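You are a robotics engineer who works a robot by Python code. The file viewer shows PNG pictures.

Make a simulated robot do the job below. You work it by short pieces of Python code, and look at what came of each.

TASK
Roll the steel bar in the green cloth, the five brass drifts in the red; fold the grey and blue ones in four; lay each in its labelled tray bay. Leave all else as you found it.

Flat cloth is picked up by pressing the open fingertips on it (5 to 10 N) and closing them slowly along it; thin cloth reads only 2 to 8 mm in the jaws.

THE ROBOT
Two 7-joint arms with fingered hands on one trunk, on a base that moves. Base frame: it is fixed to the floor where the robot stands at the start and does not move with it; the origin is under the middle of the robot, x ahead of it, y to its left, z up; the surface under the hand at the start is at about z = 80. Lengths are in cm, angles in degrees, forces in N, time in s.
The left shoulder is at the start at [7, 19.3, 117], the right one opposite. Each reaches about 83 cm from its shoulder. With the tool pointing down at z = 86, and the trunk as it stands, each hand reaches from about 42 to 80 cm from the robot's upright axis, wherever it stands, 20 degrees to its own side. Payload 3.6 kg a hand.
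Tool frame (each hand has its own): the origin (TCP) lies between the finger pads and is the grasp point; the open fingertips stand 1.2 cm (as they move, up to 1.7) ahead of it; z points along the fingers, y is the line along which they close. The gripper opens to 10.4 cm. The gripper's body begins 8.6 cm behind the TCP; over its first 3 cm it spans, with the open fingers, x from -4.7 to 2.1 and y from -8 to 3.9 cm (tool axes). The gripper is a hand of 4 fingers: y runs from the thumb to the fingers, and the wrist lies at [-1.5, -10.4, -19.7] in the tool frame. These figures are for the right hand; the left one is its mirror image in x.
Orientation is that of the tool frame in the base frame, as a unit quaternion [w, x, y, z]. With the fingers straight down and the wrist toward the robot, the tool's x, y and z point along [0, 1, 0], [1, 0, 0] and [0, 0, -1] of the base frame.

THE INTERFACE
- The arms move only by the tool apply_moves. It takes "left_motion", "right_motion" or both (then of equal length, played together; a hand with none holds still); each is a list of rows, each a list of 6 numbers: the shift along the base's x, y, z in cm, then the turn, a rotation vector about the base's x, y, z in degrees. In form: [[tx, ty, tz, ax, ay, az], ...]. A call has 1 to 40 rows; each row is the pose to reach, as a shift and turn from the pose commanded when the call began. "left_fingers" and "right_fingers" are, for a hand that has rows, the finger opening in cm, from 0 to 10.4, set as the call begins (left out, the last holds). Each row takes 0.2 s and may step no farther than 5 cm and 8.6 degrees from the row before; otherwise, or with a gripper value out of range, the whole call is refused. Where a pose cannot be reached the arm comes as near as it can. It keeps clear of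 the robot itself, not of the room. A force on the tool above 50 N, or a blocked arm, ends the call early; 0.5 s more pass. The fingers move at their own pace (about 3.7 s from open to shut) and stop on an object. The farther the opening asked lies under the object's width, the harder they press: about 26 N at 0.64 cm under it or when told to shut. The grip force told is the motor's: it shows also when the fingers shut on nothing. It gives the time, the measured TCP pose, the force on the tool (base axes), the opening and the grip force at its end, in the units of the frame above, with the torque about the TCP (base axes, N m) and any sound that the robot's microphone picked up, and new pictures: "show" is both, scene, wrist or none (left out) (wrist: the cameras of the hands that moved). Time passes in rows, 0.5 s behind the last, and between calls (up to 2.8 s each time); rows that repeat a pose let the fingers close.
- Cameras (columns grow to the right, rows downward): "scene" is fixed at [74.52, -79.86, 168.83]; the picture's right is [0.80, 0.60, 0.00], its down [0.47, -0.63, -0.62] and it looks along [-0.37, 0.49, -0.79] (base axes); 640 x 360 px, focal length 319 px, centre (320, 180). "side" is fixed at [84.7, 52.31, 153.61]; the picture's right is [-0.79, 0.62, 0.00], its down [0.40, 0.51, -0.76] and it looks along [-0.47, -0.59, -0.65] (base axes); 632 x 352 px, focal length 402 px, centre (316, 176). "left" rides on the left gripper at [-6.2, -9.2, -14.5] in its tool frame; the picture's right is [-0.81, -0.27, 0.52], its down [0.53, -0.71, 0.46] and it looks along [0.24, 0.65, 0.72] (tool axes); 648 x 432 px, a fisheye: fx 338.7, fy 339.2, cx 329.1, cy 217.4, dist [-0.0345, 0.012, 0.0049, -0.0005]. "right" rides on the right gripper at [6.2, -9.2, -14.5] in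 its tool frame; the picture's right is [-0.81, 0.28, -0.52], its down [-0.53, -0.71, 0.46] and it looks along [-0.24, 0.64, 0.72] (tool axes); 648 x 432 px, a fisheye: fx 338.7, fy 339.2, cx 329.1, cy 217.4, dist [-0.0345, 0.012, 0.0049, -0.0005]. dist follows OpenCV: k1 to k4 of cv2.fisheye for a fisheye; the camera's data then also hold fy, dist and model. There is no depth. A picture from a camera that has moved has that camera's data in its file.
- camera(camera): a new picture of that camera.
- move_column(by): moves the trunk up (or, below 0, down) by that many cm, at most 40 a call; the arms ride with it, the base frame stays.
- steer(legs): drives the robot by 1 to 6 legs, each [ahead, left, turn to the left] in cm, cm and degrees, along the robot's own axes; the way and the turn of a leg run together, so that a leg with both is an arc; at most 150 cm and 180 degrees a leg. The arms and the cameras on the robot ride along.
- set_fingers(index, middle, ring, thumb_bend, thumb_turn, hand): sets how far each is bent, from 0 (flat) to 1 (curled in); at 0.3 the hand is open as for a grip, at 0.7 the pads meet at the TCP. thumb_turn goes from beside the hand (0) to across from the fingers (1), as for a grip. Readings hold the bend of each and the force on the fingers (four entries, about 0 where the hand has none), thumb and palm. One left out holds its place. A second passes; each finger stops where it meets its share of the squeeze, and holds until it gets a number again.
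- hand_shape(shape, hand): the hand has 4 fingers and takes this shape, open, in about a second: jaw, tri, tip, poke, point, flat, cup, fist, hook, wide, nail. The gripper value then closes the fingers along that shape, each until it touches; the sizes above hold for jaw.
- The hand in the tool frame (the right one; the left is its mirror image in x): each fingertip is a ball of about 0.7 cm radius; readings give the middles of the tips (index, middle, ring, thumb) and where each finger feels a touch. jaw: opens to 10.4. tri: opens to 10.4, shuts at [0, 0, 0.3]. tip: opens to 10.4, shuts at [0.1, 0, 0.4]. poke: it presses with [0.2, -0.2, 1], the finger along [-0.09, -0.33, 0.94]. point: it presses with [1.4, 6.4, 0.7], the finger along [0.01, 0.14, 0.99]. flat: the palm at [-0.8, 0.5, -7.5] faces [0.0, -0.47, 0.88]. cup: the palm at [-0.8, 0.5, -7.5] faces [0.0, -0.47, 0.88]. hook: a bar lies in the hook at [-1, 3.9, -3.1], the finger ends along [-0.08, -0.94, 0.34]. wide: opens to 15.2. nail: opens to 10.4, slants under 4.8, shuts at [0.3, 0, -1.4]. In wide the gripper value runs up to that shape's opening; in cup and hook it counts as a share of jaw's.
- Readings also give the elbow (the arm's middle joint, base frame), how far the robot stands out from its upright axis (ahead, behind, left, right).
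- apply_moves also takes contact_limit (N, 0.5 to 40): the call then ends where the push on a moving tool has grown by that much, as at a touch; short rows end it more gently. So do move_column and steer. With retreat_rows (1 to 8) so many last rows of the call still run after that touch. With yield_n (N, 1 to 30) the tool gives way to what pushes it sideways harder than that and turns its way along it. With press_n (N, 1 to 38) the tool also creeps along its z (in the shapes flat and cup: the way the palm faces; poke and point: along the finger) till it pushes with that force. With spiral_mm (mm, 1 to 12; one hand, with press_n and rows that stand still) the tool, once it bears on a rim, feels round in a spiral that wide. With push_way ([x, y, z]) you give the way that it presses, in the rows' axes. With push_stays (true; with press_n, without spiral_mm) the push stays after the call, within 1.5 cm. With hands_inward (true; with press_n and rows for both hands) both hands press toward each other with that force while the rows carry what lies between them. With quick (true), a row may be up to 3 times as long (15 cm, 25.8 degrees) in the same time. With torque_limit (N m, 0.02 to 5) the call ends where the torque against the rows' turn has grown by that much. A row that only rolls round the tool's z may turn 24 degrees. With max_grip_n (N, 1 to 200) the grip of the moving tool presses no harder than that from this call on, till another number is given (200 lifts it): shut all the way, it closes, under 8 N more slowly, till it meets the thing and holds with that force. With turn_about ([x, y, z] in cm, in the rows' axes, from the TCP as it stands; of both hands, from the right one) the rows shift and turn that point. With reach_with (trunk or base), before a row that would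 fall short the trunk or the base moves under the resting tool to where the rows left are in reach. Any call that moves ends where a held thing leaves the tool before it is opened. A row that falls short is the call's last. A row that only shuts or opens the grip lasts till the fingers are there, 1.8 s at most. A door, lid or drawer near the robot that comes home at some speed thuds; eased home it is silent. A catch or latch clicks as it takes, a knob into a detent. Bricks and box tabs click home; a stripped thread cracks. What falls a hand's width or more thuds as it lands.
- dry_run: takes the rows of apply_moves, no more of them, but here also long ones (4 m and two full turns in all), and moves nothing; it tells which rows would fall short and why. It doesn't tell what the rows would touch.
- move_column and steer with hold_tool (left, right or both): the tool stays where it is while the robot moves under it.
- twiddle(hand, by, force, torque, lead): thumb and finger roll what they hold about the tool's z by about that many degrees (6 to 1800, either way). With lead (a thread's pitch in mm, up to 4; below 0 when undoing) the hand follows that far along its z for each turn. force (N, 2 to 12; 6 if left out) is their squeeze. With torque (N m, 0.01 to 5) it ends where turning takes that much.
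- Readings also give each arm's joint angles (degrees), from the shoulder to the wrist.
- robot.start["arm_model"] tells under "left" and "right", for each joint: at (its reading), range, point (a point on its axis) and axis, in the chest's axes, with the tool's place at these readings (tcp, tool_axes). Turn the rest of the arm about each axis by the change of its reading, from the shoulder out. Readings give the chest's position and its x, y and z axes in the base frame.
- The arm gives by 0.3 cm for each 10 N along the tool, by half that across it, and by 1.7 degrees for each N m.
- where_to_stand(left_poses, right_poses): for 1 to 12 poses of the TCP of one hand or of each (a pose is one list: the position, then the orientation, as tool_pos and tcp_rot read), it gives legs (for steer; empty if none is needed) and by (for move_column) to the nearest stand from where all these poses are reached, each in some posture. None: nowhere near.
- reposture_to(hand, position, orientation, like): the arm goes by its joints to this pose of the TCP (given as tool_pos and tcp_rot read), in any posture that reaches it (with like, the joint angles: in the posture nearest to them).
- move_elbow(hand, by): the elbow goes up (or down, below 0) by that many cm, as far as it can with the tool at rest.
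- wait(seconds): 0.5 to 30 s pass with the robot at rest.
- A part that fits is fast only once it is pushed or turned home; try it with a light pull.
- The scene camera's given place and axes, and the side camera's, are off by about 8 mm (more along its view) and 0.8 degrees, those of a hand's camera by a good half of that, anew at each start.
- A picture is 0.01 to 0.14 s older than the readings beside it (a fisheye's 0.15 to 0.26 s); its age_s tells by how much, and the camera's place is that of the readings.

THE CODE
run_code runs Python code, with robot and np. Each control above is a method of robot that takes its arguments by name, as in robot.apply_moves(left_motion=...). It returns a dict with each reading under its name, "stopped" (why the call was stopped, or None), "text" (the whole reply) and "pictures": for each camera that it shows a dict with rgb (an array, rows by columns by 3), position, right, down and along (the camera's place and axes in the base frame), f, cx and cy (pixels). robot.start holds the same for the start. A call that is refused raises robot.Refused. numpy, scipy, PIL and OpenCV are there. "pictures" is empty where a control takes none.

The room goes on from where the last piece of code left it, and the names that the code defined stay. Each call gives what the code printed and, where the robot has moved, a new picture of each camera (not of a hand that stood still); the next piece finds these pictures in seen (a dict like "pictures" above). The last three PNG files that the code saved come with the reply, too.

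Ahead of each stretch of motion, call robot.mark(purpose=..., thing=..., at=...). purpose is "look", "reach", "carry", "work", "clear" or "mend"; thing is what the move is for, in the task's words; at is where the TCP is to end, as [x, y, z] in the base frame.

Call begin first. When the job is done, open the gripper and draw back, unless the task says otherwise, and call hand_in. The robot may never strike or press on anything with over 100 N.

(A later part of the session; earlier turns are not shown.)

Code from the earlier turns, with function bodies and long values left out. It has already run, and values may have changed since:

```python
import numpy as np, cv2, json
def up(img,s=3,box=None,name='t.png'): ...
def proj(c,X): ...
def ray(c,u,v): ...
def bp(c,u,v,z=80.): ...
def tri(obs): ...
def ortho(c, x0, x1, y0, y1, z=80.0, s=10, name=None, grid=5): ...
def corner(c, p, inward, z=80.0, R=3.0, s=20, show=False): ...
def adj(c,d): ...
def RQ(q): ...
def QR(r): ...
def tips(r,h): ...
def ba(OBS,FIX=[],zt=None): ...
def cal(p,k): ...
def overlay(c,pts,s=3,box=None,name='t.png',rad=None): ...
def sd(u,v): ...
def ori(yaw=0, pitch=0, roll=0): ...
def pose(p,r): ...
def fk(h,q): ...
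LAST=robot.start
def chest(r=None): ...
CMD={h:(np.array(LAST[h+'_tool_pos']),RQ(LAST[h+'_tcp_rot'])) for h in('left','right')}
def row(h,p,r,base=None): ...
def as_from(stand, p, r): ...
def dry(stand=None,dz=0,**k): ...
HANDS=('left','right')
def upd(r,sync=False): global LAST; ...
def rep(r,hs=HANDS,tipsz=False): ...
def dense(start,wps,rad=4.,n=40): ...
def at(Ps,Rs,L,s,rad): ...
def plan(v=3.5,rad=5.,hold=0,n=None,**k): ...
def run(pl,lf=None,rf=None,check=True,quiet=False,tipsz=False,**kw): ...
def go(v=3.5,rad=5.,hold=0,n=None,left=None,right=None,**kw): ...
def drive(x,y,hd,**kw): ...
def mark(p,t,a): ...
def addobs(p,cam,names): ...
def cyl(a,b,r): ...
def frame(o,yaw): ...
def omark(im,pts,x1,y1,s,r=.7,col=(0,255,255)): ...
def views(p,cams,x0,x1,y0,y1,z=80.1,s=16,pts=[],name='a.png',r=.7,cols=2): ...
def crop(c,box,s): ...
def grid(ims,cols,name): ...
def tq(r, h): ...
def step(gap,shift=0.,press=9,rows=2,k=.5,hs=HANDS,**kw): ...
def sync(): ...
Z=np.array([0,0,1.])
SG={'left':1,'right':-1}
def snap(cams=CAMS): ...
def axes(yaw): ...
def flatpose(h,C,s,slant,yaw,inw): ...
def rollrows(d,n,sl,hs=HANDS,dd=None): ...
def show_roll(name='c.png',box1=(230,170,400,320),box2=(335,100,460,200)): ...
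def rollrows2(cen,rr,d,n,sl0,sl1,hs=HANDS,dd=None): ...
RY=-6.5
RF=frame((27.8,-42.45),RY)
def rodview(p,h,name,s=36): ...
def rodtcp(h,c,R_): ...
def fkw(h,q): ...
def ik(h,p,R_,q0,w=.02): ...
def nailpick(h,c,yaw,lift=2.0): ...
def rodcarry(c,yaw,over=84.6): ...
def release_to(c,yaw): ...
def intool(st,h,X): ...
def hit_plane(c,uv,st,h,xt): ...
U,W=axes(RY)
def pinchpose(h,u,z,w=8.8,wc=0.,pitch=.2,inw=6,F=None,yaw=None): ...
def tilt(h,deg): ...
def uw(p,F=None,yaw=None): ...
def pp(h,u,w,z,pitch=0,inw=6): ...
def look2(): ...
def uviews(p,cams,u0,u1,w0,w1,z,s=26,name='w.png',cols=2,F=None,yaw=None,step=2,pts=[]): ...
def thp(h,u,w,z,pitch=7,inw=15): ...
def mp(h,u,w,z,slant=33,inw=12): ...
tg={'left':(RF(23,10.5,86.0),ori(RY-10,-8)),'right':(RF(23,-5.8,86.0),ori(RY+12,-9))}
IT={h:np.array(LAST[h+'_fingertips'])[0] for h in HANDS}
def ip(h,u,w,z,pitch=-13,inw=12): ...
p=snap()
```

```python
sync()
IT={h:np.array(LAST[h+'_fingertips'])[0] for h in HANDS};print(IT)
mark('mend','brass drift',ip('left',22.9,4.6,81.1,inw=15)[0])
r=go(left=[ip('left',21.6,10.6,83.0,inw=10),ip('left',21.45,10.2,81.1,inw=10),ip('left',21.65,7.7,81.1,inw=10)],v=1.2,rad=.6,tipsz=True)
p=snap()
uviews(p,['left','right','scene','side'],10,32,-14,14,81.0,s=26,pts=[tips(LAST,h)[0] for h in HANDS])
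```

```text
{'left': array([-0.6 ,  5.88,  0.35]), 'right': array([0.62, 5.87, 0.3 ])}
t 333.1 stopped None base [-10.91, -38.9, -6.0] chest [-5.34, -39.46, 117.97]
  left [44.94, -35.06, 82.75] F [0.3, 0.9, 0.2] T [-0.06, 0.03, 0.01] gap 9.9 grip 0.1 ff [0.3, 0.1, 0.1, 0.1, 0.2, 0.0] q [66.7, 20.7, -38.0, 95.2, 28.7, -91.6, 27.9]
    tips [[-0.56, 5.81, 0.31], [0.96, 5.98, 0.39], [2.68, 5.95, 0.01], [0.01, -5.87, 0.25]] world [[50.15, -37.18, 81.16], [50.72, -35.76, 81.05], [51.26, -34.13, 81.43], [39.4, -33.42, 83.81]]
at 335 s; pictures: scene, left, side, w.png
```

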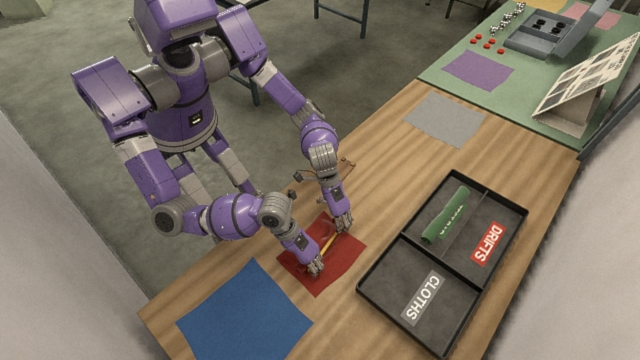

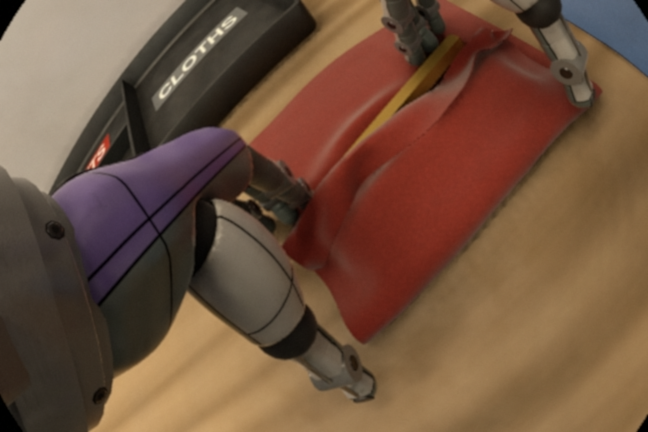

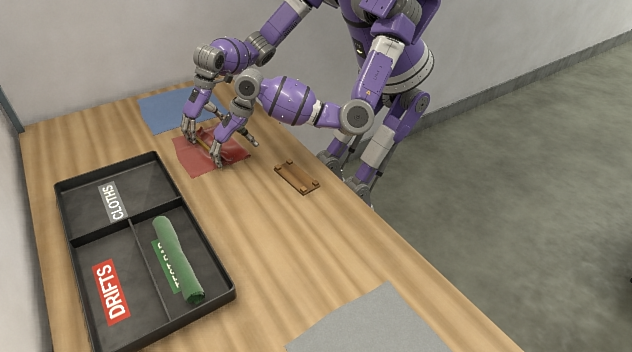

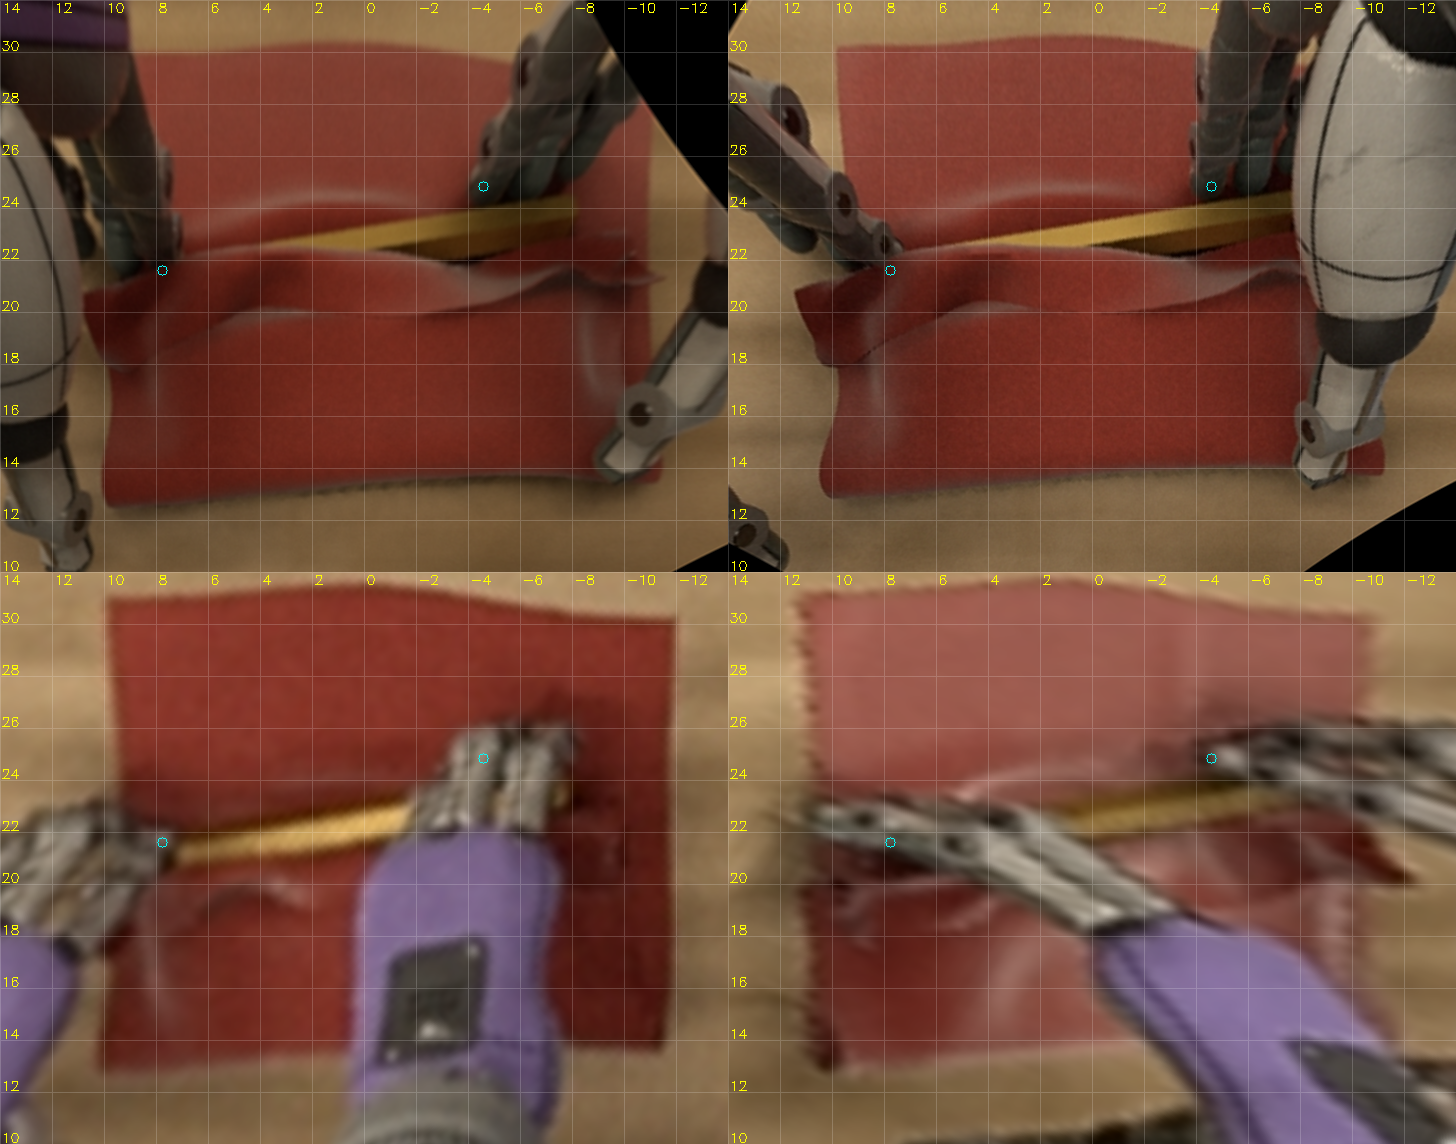

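```python
mark('work','red cloth',ip('right',17,-4.6,81.1,inw=15)[0])
L=[ip('left',23.4,7.8,81.3,inw=12),ip('left',23.5,4.6,81.25,inw=15),ip('left',22.7,4.6,81.15,inw=15)]
Rr=[ip('right',24.3,-4.5,81.15,inw=13),ip('right',23.3,-4.6,81.15,inw=15),ip('right',22.8,-4.6,81.15,inw=15)]
r=go(left=L,right=Rr,v=1.1,rad=.8)
r=go(left=[ip('left',19.9,4.6,81.15,inw=15)],right=[ip('right',19.6,-4.6,81.15,inw=15)],v=.8)
p=snap()
uviews(p,['left','right','scene','side'],6,32,-14,14,81.0,s=24,pts=[tips(LAST,h)[0] for h in HANDS])
grid([crop(p['left'],(280,0,648,400),2.),crop(p['right'],(0,0,400,400),2.)],2,'c.png')
```

```text
t 338.5 stopped None base [-10.91, -38.9, -6.0] chest [-5.33, -39.47, 117.97]
  left [45.87, -37.81, 82.81] F [0.5, 0.3, 0.5] T [-0.03, 0.07, -0.02] gap 9.68 grip 0.0 ff [0.0, 0.0, 0.0, 0.0, 0.0, 0.1] q [69.7, 17.0, -39.8, 89.8, 29.7, -89.9, 23.7]
  right [44.54, -51.01, 82.76] F [1.5, 0.1, 0.6] T [-0.05, -0.14, -0.05] gap 9.43 grip 0.0 ff [1.9, 0.0, 0.0, 0.1, 0.0, 0.0] q [68.6, 14.7, -37.6, 89.4, 26.9, -91.1, 23.1]
t 340.7 stopped None base [-10.91, -38.9, -6.0] chest [-5.32, -39.47, 118.0]
  left [43.14, -37.48, 82.84] F [2.3, 0.4, 1.0] T [-0.08, 0.03, 0.01] gap 9.9 grip 0.2 ff [1.8, 0.1, 0.0, 0.0, 0.0, 0.0] q [66.7, 19.8, -40.9, 97.6, 29.7, -92.0, 27.4]
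  right [41.3, -50.67, 82.75] F [1.5, -0.3, 0.9] T [-0.01, -0.16, -0.07] gap 9.43 grip 0.1 ff [2.2, 0.0, 0.0, 0.0, 0.0, 0.0] q [64.3, 16.8, -37.7, 98.2, 26.1, -94.4, 26.1]
at 343 s; pictures: scene, right, left, side, w.png, c.png
```

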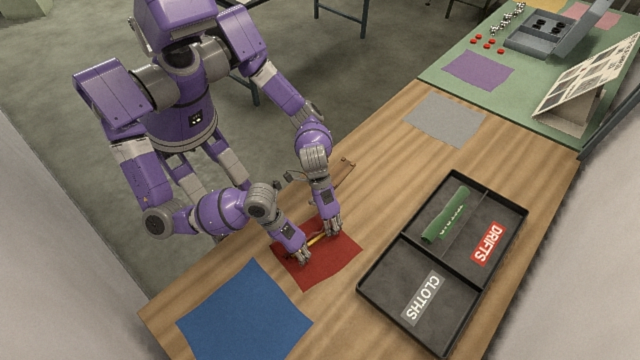

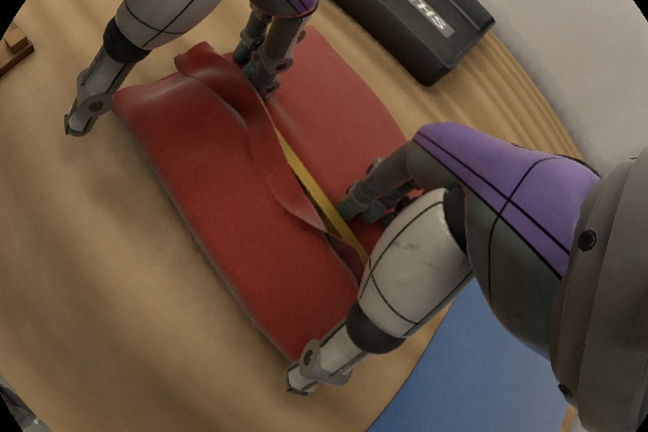

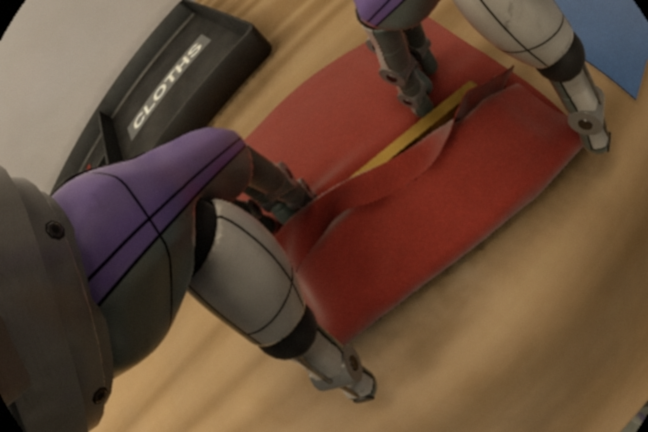

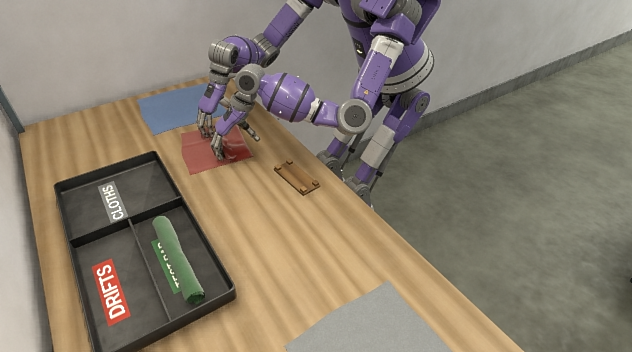

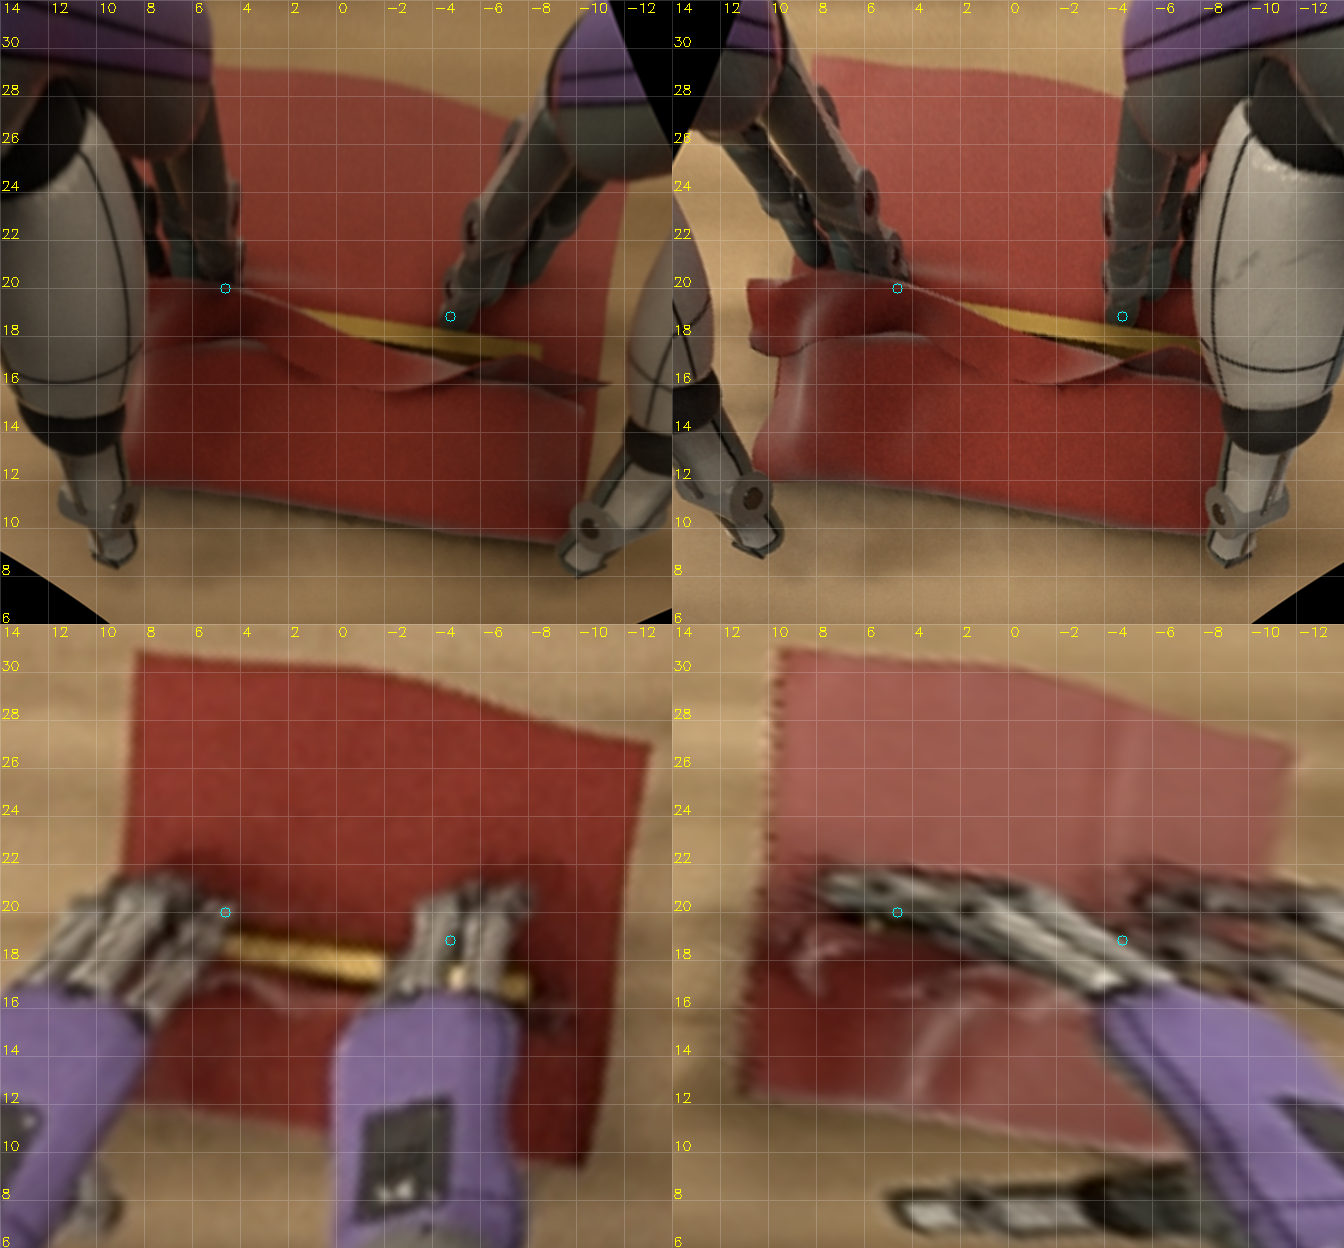

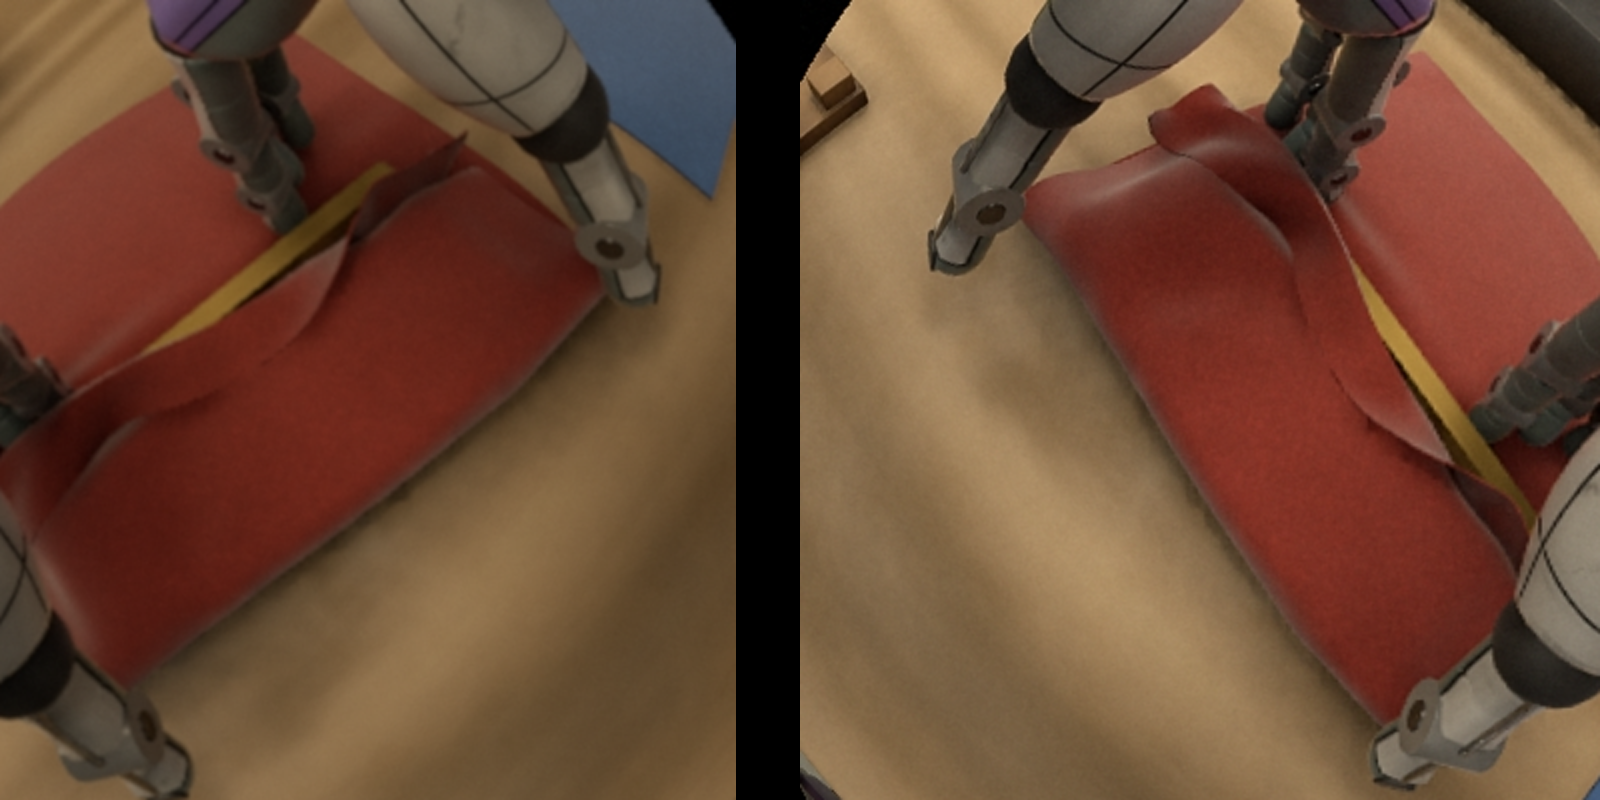

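```python
sync()
RY2=RY-7.
mark('mend','red cloth',RF(16.2,-8.6,83))
tg={'left':(RF(18.3,9.8,86.2),ori(RY2-6,0)),'right':(RF(16.2,-8.4,86.2),ori(RY2+6,0))}
r=go(**{h:[(CMD[h][0]+U*1.2+.3*Z,CMD[h][1]),(CMD[h][0]+U*2+3*Z,CMD[h][1]),tg[h]] for h in HANDS},n=11,rad=1.5,lf=3.2,rf=3.2,tipsz=True)
p=snap()
grid([crop(p['left'],(250,0,648,400),2.3),crop(p['right'],(0,0,400,400),2.3)],2,'c.png')
grid([crop(p['side'],(170,100,290,190),7.5),crop(p['scene'],(255,190,375,300),6.5)],2,'d.png')
```

```text
t 346.5 stopped None base [-10.91, -38.9, -6.0] chest [-5.36, -39.46, 118.02]
  left [47.03, -34.76, 86.2] F [0.3, 0.2, 0.1] T [-0.02, 0.04, -0.01] gap 3.49 grip 0.0 ff [0.0, 0.1, 0.0, 0.0, 0.0, 0.1] q [64.5, 25.1, -36.3, 103.1, 26.6, -83.1, 26.6]
    tips [[-0.62, 2.85, 0.36], [1.03, 2.14, 0.42], [2.68, 2.35, -0.02], [-0.06, -2.17, 0.33]] world [[49.51, -36.3, 85.84], [49.39, -34.51, 85.78], [50.14, -33.03, 86.23], [44.97, -34.09, 85.87]]
  right [42.9, -52.64, 86.13] F [-0.2, 0.3, 0.0] T [-0.04, -0.03, -0.03] gap 3.31 grip 0.1 ff [0.0, 0.0, 0.0, 0.1, 0.0, 0.0] q [61.5, 18.6, -37.5, 107.9, 11.6, -94.4, 41.5]
    tips [[0.58, 2.29, 0.36], [-1.08, 2.31, 0.34], [-2.69, 2.42, 0.05], [0.06, -2.39, 0.32]] world [[45.25, -52.37, 85.76], [45.05, -54.02, 85.79], [44.95, -55.62, 86.09], [40.54, -52.27, 85.82]]
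at 347 s; pictures: scene, right, left, side, c.png, d.png
```

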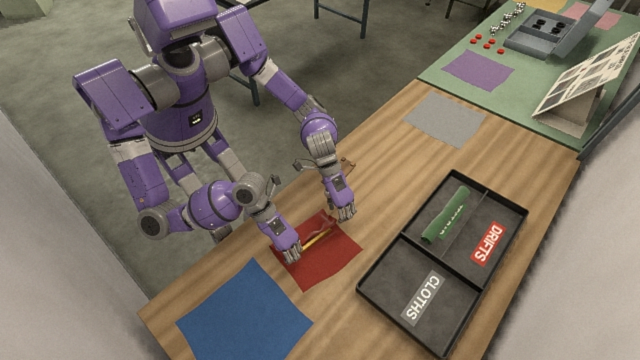

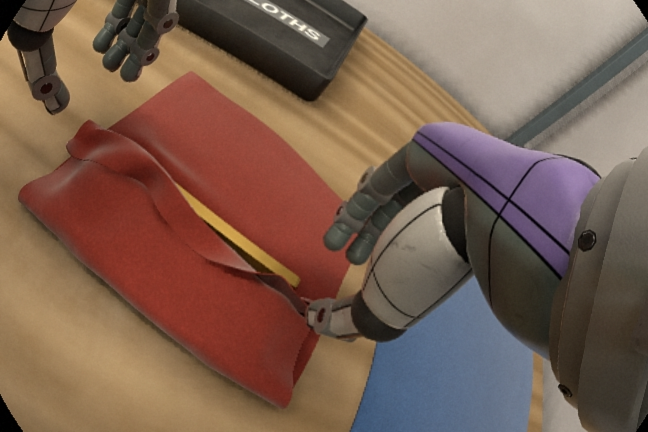

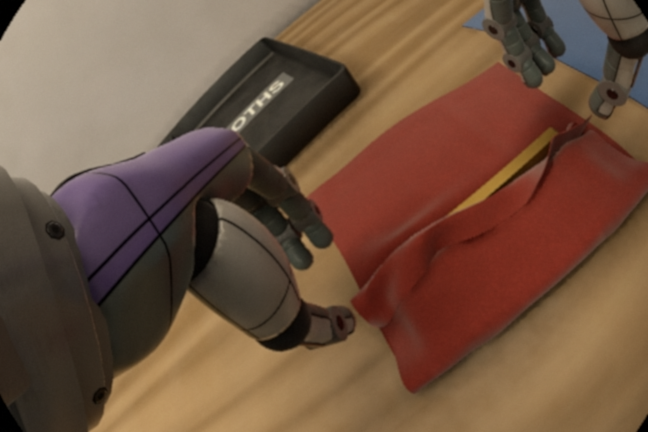

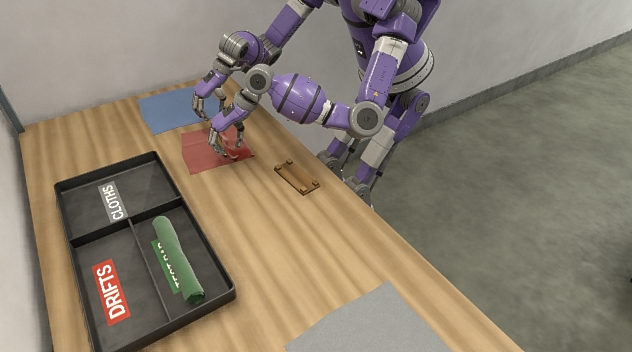

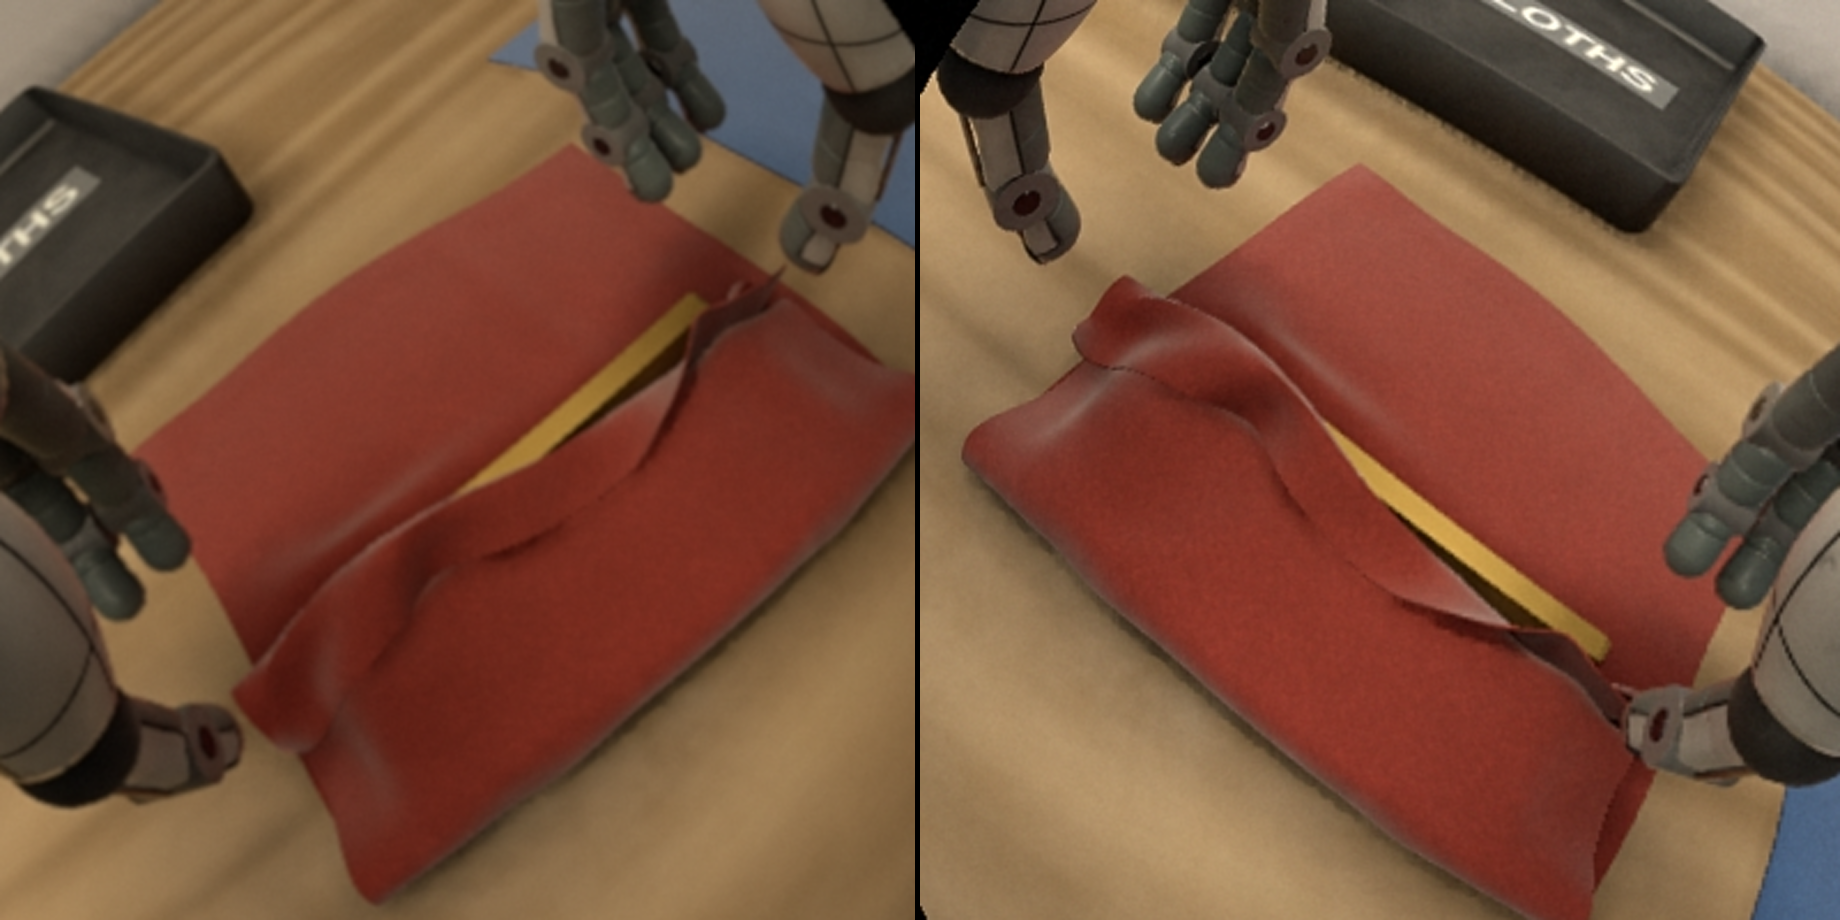

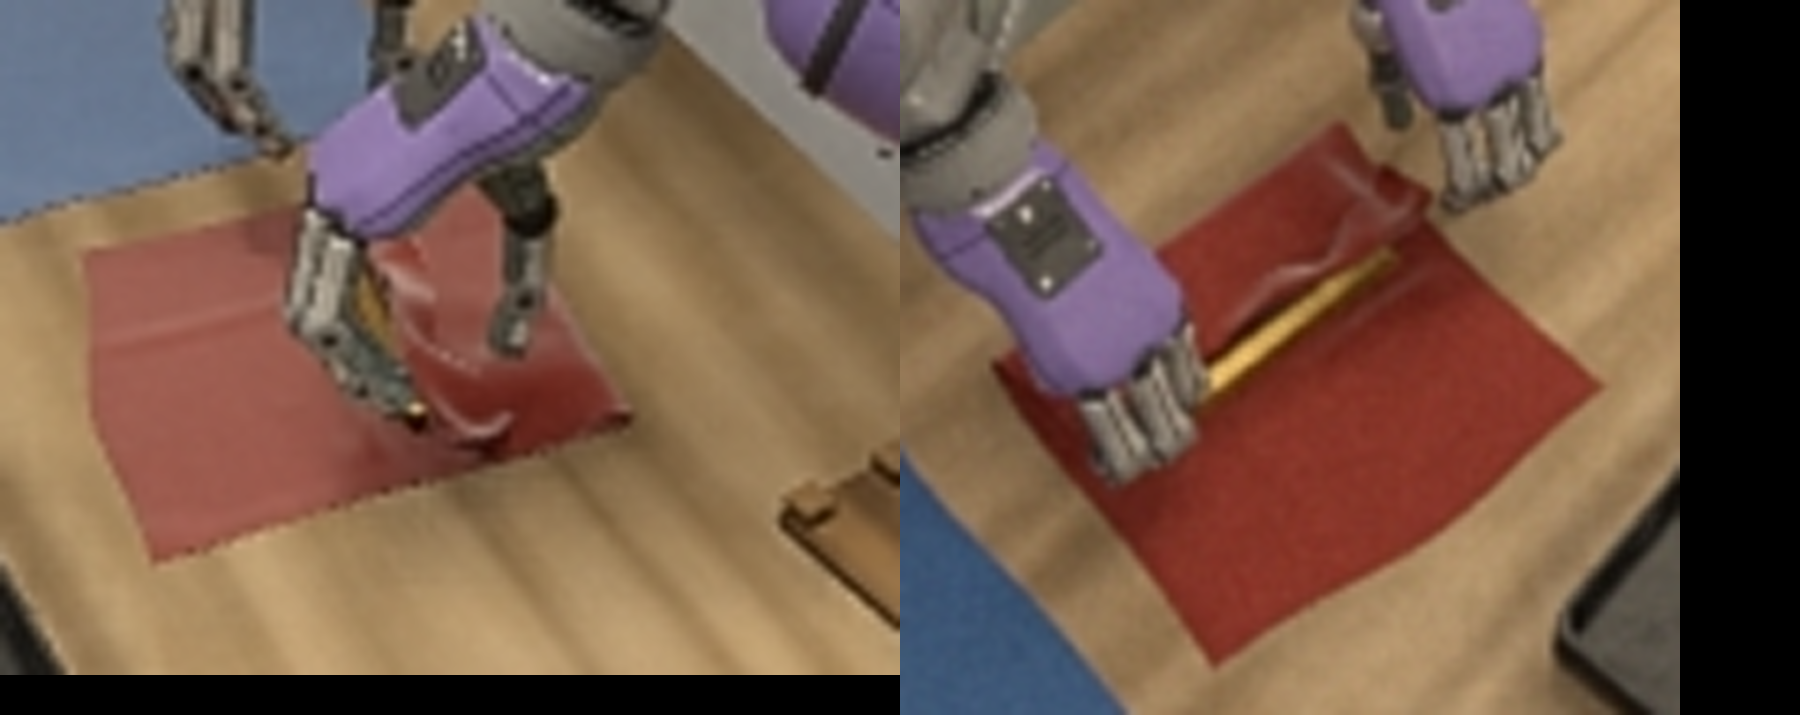

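```python
cl,cr,cs,cd=[cal(p,k) for k in ('left','right','scene','side')]
Lp=lambda x,y:(250+x/2.3,y/2.3);Rp=lambda x,y:((x-920)/2.3,y/2.3)
def tri2(*a):
    A=np.zeros((3,3));b=np.zeros(3)
    for c,uv in a:
        d=ray(c,*uv);d=d/np.linalg.norm(d);M=np.eye(3)-np.outer(d,d);A+=M;b+=M@c['position']
    X=np.linalg.solve(A,b);return X,[np.linalg.norm(np.cross(X-c['position'],ray(c,*uv)/np.linalg.norm(ray(c,*uv)))).round(2) for c,uv in a]
for n,l,r_ in (('corner',(285,746),(1073,340)),('crest end',(235,692),(1125,277)),('hump',(432,577),(1245,415)),('D end',(700,297),(1607,645)),('stand',(695,320),(1562,633)),('rearL',(375,903),(962,457))):
    X,e=tri2((cl,Lp(*l)),(cr,Rp(*r_)));print(n,uw(X).round(2),e)
for z in (81.5,82,82.5,83,83.5): print(z,uw(bp(cl,*Lp(786,266),z)).round(2),uw(bp(cl,*Lp(665,415),z)).round(2),uw(bp(cr,*Rp(1510,628),z)).round(2))
grid([crop(p['left'],(510,90,630,190),7),crop(p['right'],(220,240,340,340),7),crop(p['left'],(330,260,450,360),7),crop(p['right'],(40,100,160,200),7)],2,'c.png')
```

```text
corner [16.22  9.7  82.16] [np.float64(0.02), np.float64(0.02)]
crest end [18.55  9.92 82.36] [np.float64(0.16), np.float64(0.16)]
hump [17.14  3.95 82.32] [np.float64(0.17), np.float64(0.17)]
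D end [17.14 -7.81 82.07] [np.float64(0.2), np.float64(0.2)]
stand [16.24 -6.23 83.13] [np.float64(0.16), np.float64(0.16)]
rearL [11.7  10.4  81.19] [np.float64(0.11), np.float64(0.11)]
81.5 [ 15.56 -11.01  81.5 ] [15.62 -3.96 81.5 ] [16.61 -5.28 81.5 ]
82 [ 15.36 -10.57  82.  ] [15.42 -3.7  82.  ] [16.36 -5.19 82.  ]
82.5 [ 15.15 -10.13  82.5 ] [15.22 -3.45 82.5 ] [16.11 -5.1  82.5 ]
83 [14.95 -9.69 83.  ] [15.01 -3.2  83.  ] [15.86 -5.01 83.  ]
83.5 [14.75 -9.25 83.5 ] [14.81 -2.95 83.5 ] [15.61 -4.92 83.5 ]
at 347 s; pictures: c.png
```

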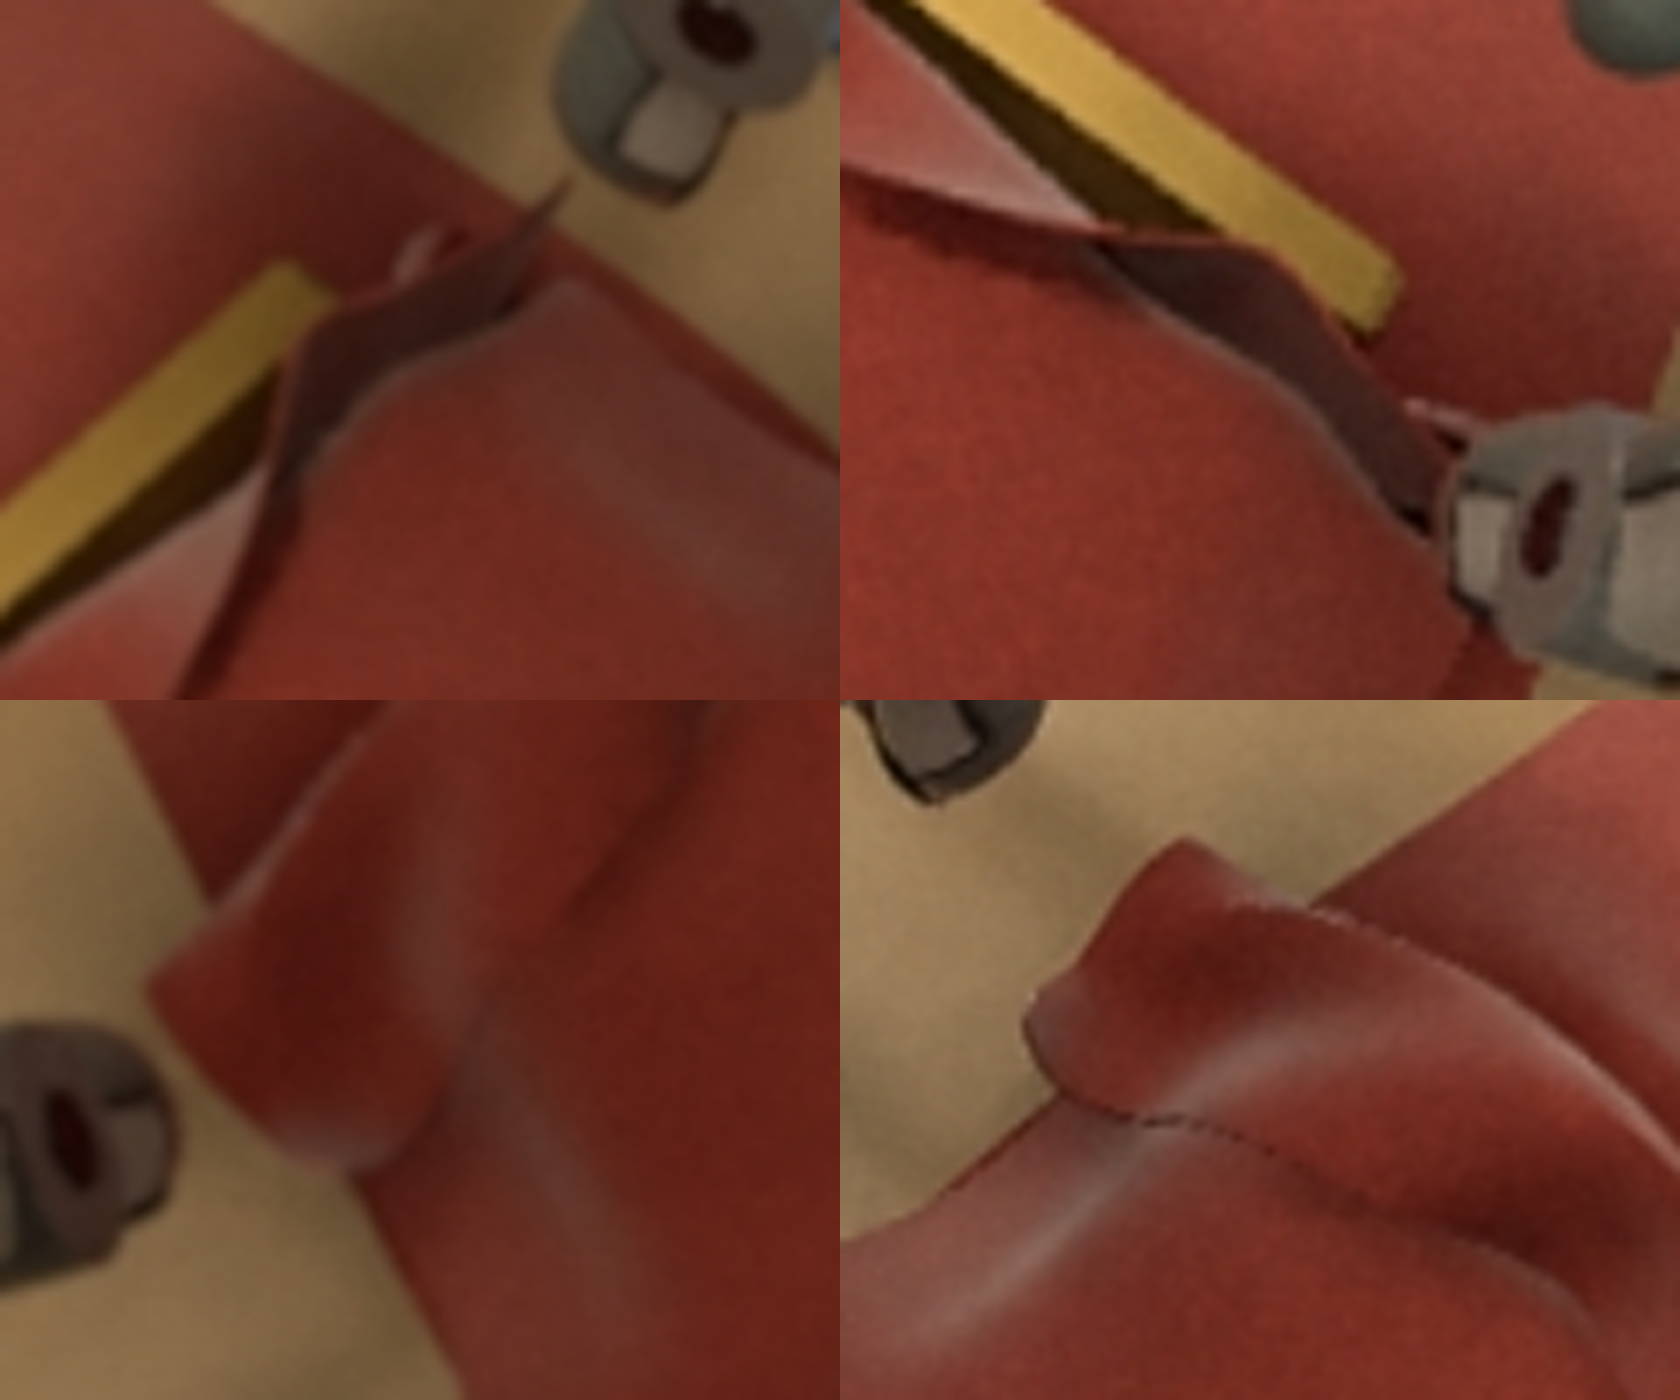

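```python
sync()
R_=ori(RY2+6,0);t=RF(16.15,-6.7,82.8)
mark('mend','red cloth',t)
r=go(right=[(t+1.2*Z,R_),(t,R_)],left=[(CMD['left'][0]+W*1.2,CMD['left'][1])],n=5,rad=.5,rf=2.2,tipsz=True)
r=go(right=[CMD['right']],n=1,hold=1,rf=0,max_grip_n=11,check=False,tipsz=True)
p=snap(['left','right'])
grid([crop(p['left'],(440,30,648,230),4),crop(p['right'],(220,170,420,370),4)],2,'c.png')
```

```text
t 348.0 stopped None base [-10.91, -38.9, -6.0] chest [-5.35, -39.47, 118.01]
  left [47.17, -33.62, 86.18] F [0.4, 0.0, 0.3] T [0.0, 0.07, -0.01] gap 3.28 grip 0.0 ff [0.0, 0.1, 0.0, 0.0, 0.1, 0.1] q [64.0, 26.5, -35.3, 103.4, 27.8, -82.5, 25.7]
    tips [[-0.59, 2.28, 0.46], [1.11, 2.35, 0.34], [2.68, 2.35, -0.02], [-0.04, -2.43, 0.33]] world [[49.12, -34.94, 85.72], [49.76, -33.37, 85.84], [50.29, -31.89, 86.21], [44.87, -32.84, 85.85]]
  right [43.03, -50.94, 82.79] F [-0.3, 0.1, 0.2] T [-0.02, -0.02, -0.01] gap 2.38 grip 0.0 ff [0.1, 0.1, 0.1, 0.0, 0.0, 0.0] q [59.0, 16.7, -39.9, 104.3, 8.0, -89.5, 43.1]
    tips [[0.6, 1.85, 0.39], [-1.08, 1.85, 0.4], [-2.69, 1.81, -0.03], [-0.05, -1.93, 0.34]] world [[44.94, -50.59, 82.41], [44.72, -52.25, 82.4], [44.47, -53.84, 82.82], [41.11, -50.74, 82.44]]
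t 350.3 stopped None base [-10.91, -38.9, -6.0] chest [-5.35, -39.47, 118.01]
  right [43.08, -50.93, 82.82] F [0.0, 0.2, 0.1] T [-0.03, -0.03, -0.02] gap 0.0 grip 10.9 ff [0.0, 0.1, 0.1, 0.0, 0.0, 0.0] q [59.1, 16.7, -39.9, 104.2, 8.0, -89.5, 43.0]
    tips [[0.67, 0.05, 0.47], [-1.1, -0.02, 0.45], [-2.64, 0.07, -0.07], [-0.02, -0.6, 0.33]] world [[43.22, -50.27, 82.35], [42.92, -52.02, 82.37], [42.8, -53.56, 82.89], [42.48, -50.87, 82.49]]
at 351 s; pictures: scene, right, left, side, c.png
```

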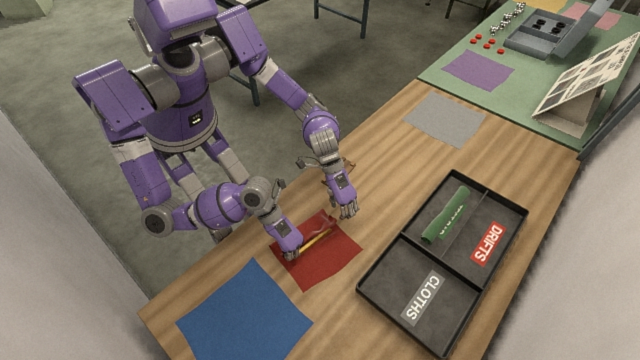

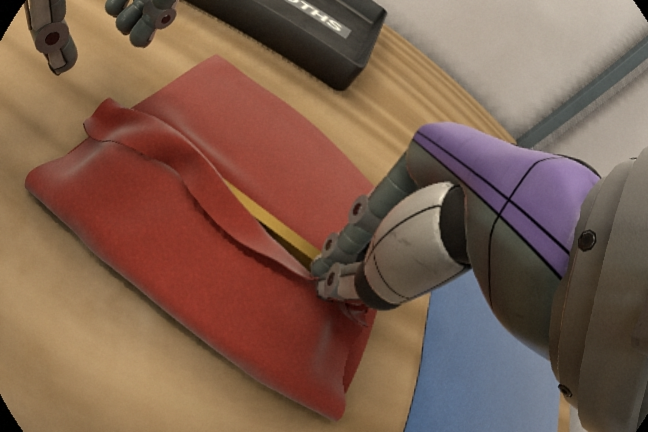

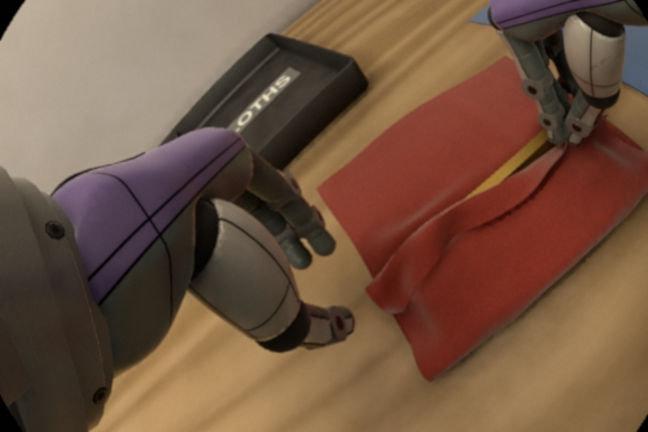

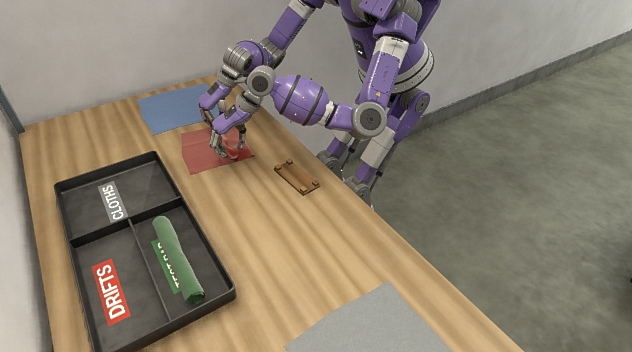

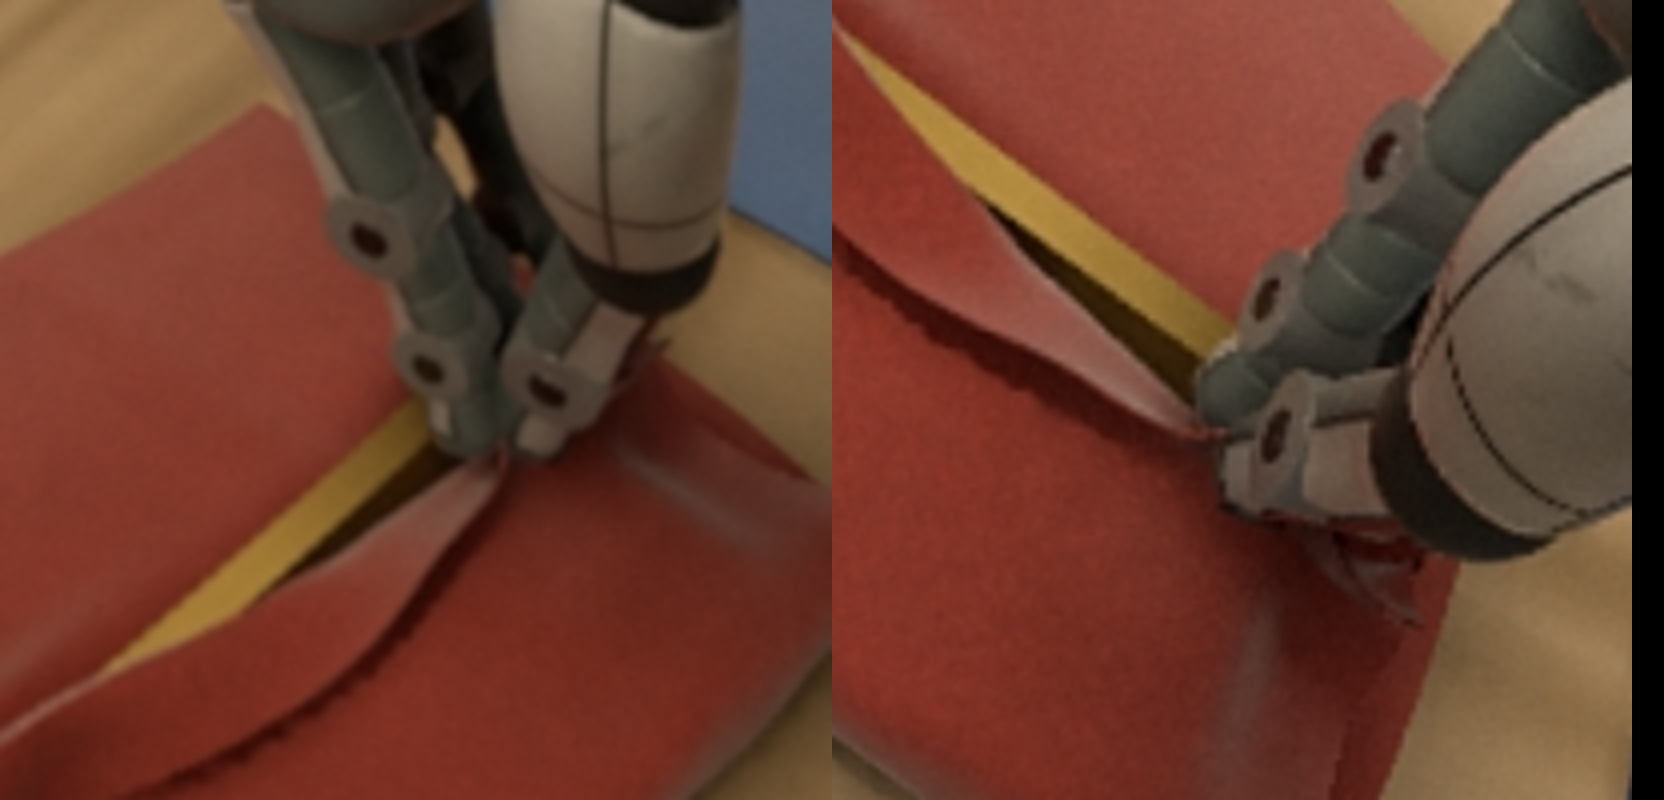

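```python
p0,R_=CMD['right']
r=go(right=[(p0+2*Z+.3*U,R_),(p0+5.6*Z+.9*U,R_)],v=1.1,rad=1,tipsz=True)
p=snap()
grid([crop(p['left'],(250,0,648,400),2.3),crop(p['right'],(0,30,400,430),2.3)],2,'c.png')
grid([crop(p['side'],(170,100,290,190),7.5),crop(p['scene'],(255,190,375,300),6.5)],2,'d.png')
```

```text
t 352.6 stopped None base [-10.91, -38.9, -6.0] chest [-5.35, -39.47, 118.01]
  right [43.96, -51.04, 88.46] F [-0.5, 0.3, -0.1] T [-0.04, -0.07, -0.02] gap 0.0 grip 10.7 ff [0.0, 0.1, 0.1, 0.0, 0.0, 0.0] q [64.9, 15.0, -37.3, 106.3, 11.1, -97.5, 40.9]
    tips [[0.67, 0.05, 0.47], [-1.1, -0.02, 0.45], [-2.64, 0.07, -0.07], [-0.02, -0.6, 0.33]] world [[44.1, -50.38, 87.99], [43.8, -52.13, 88.01], [43.68, -53.67, 88.53], [43.36, -50.98, 88.13]]
at 353 s; pictures: scene, right, side, c.png, d.png
```

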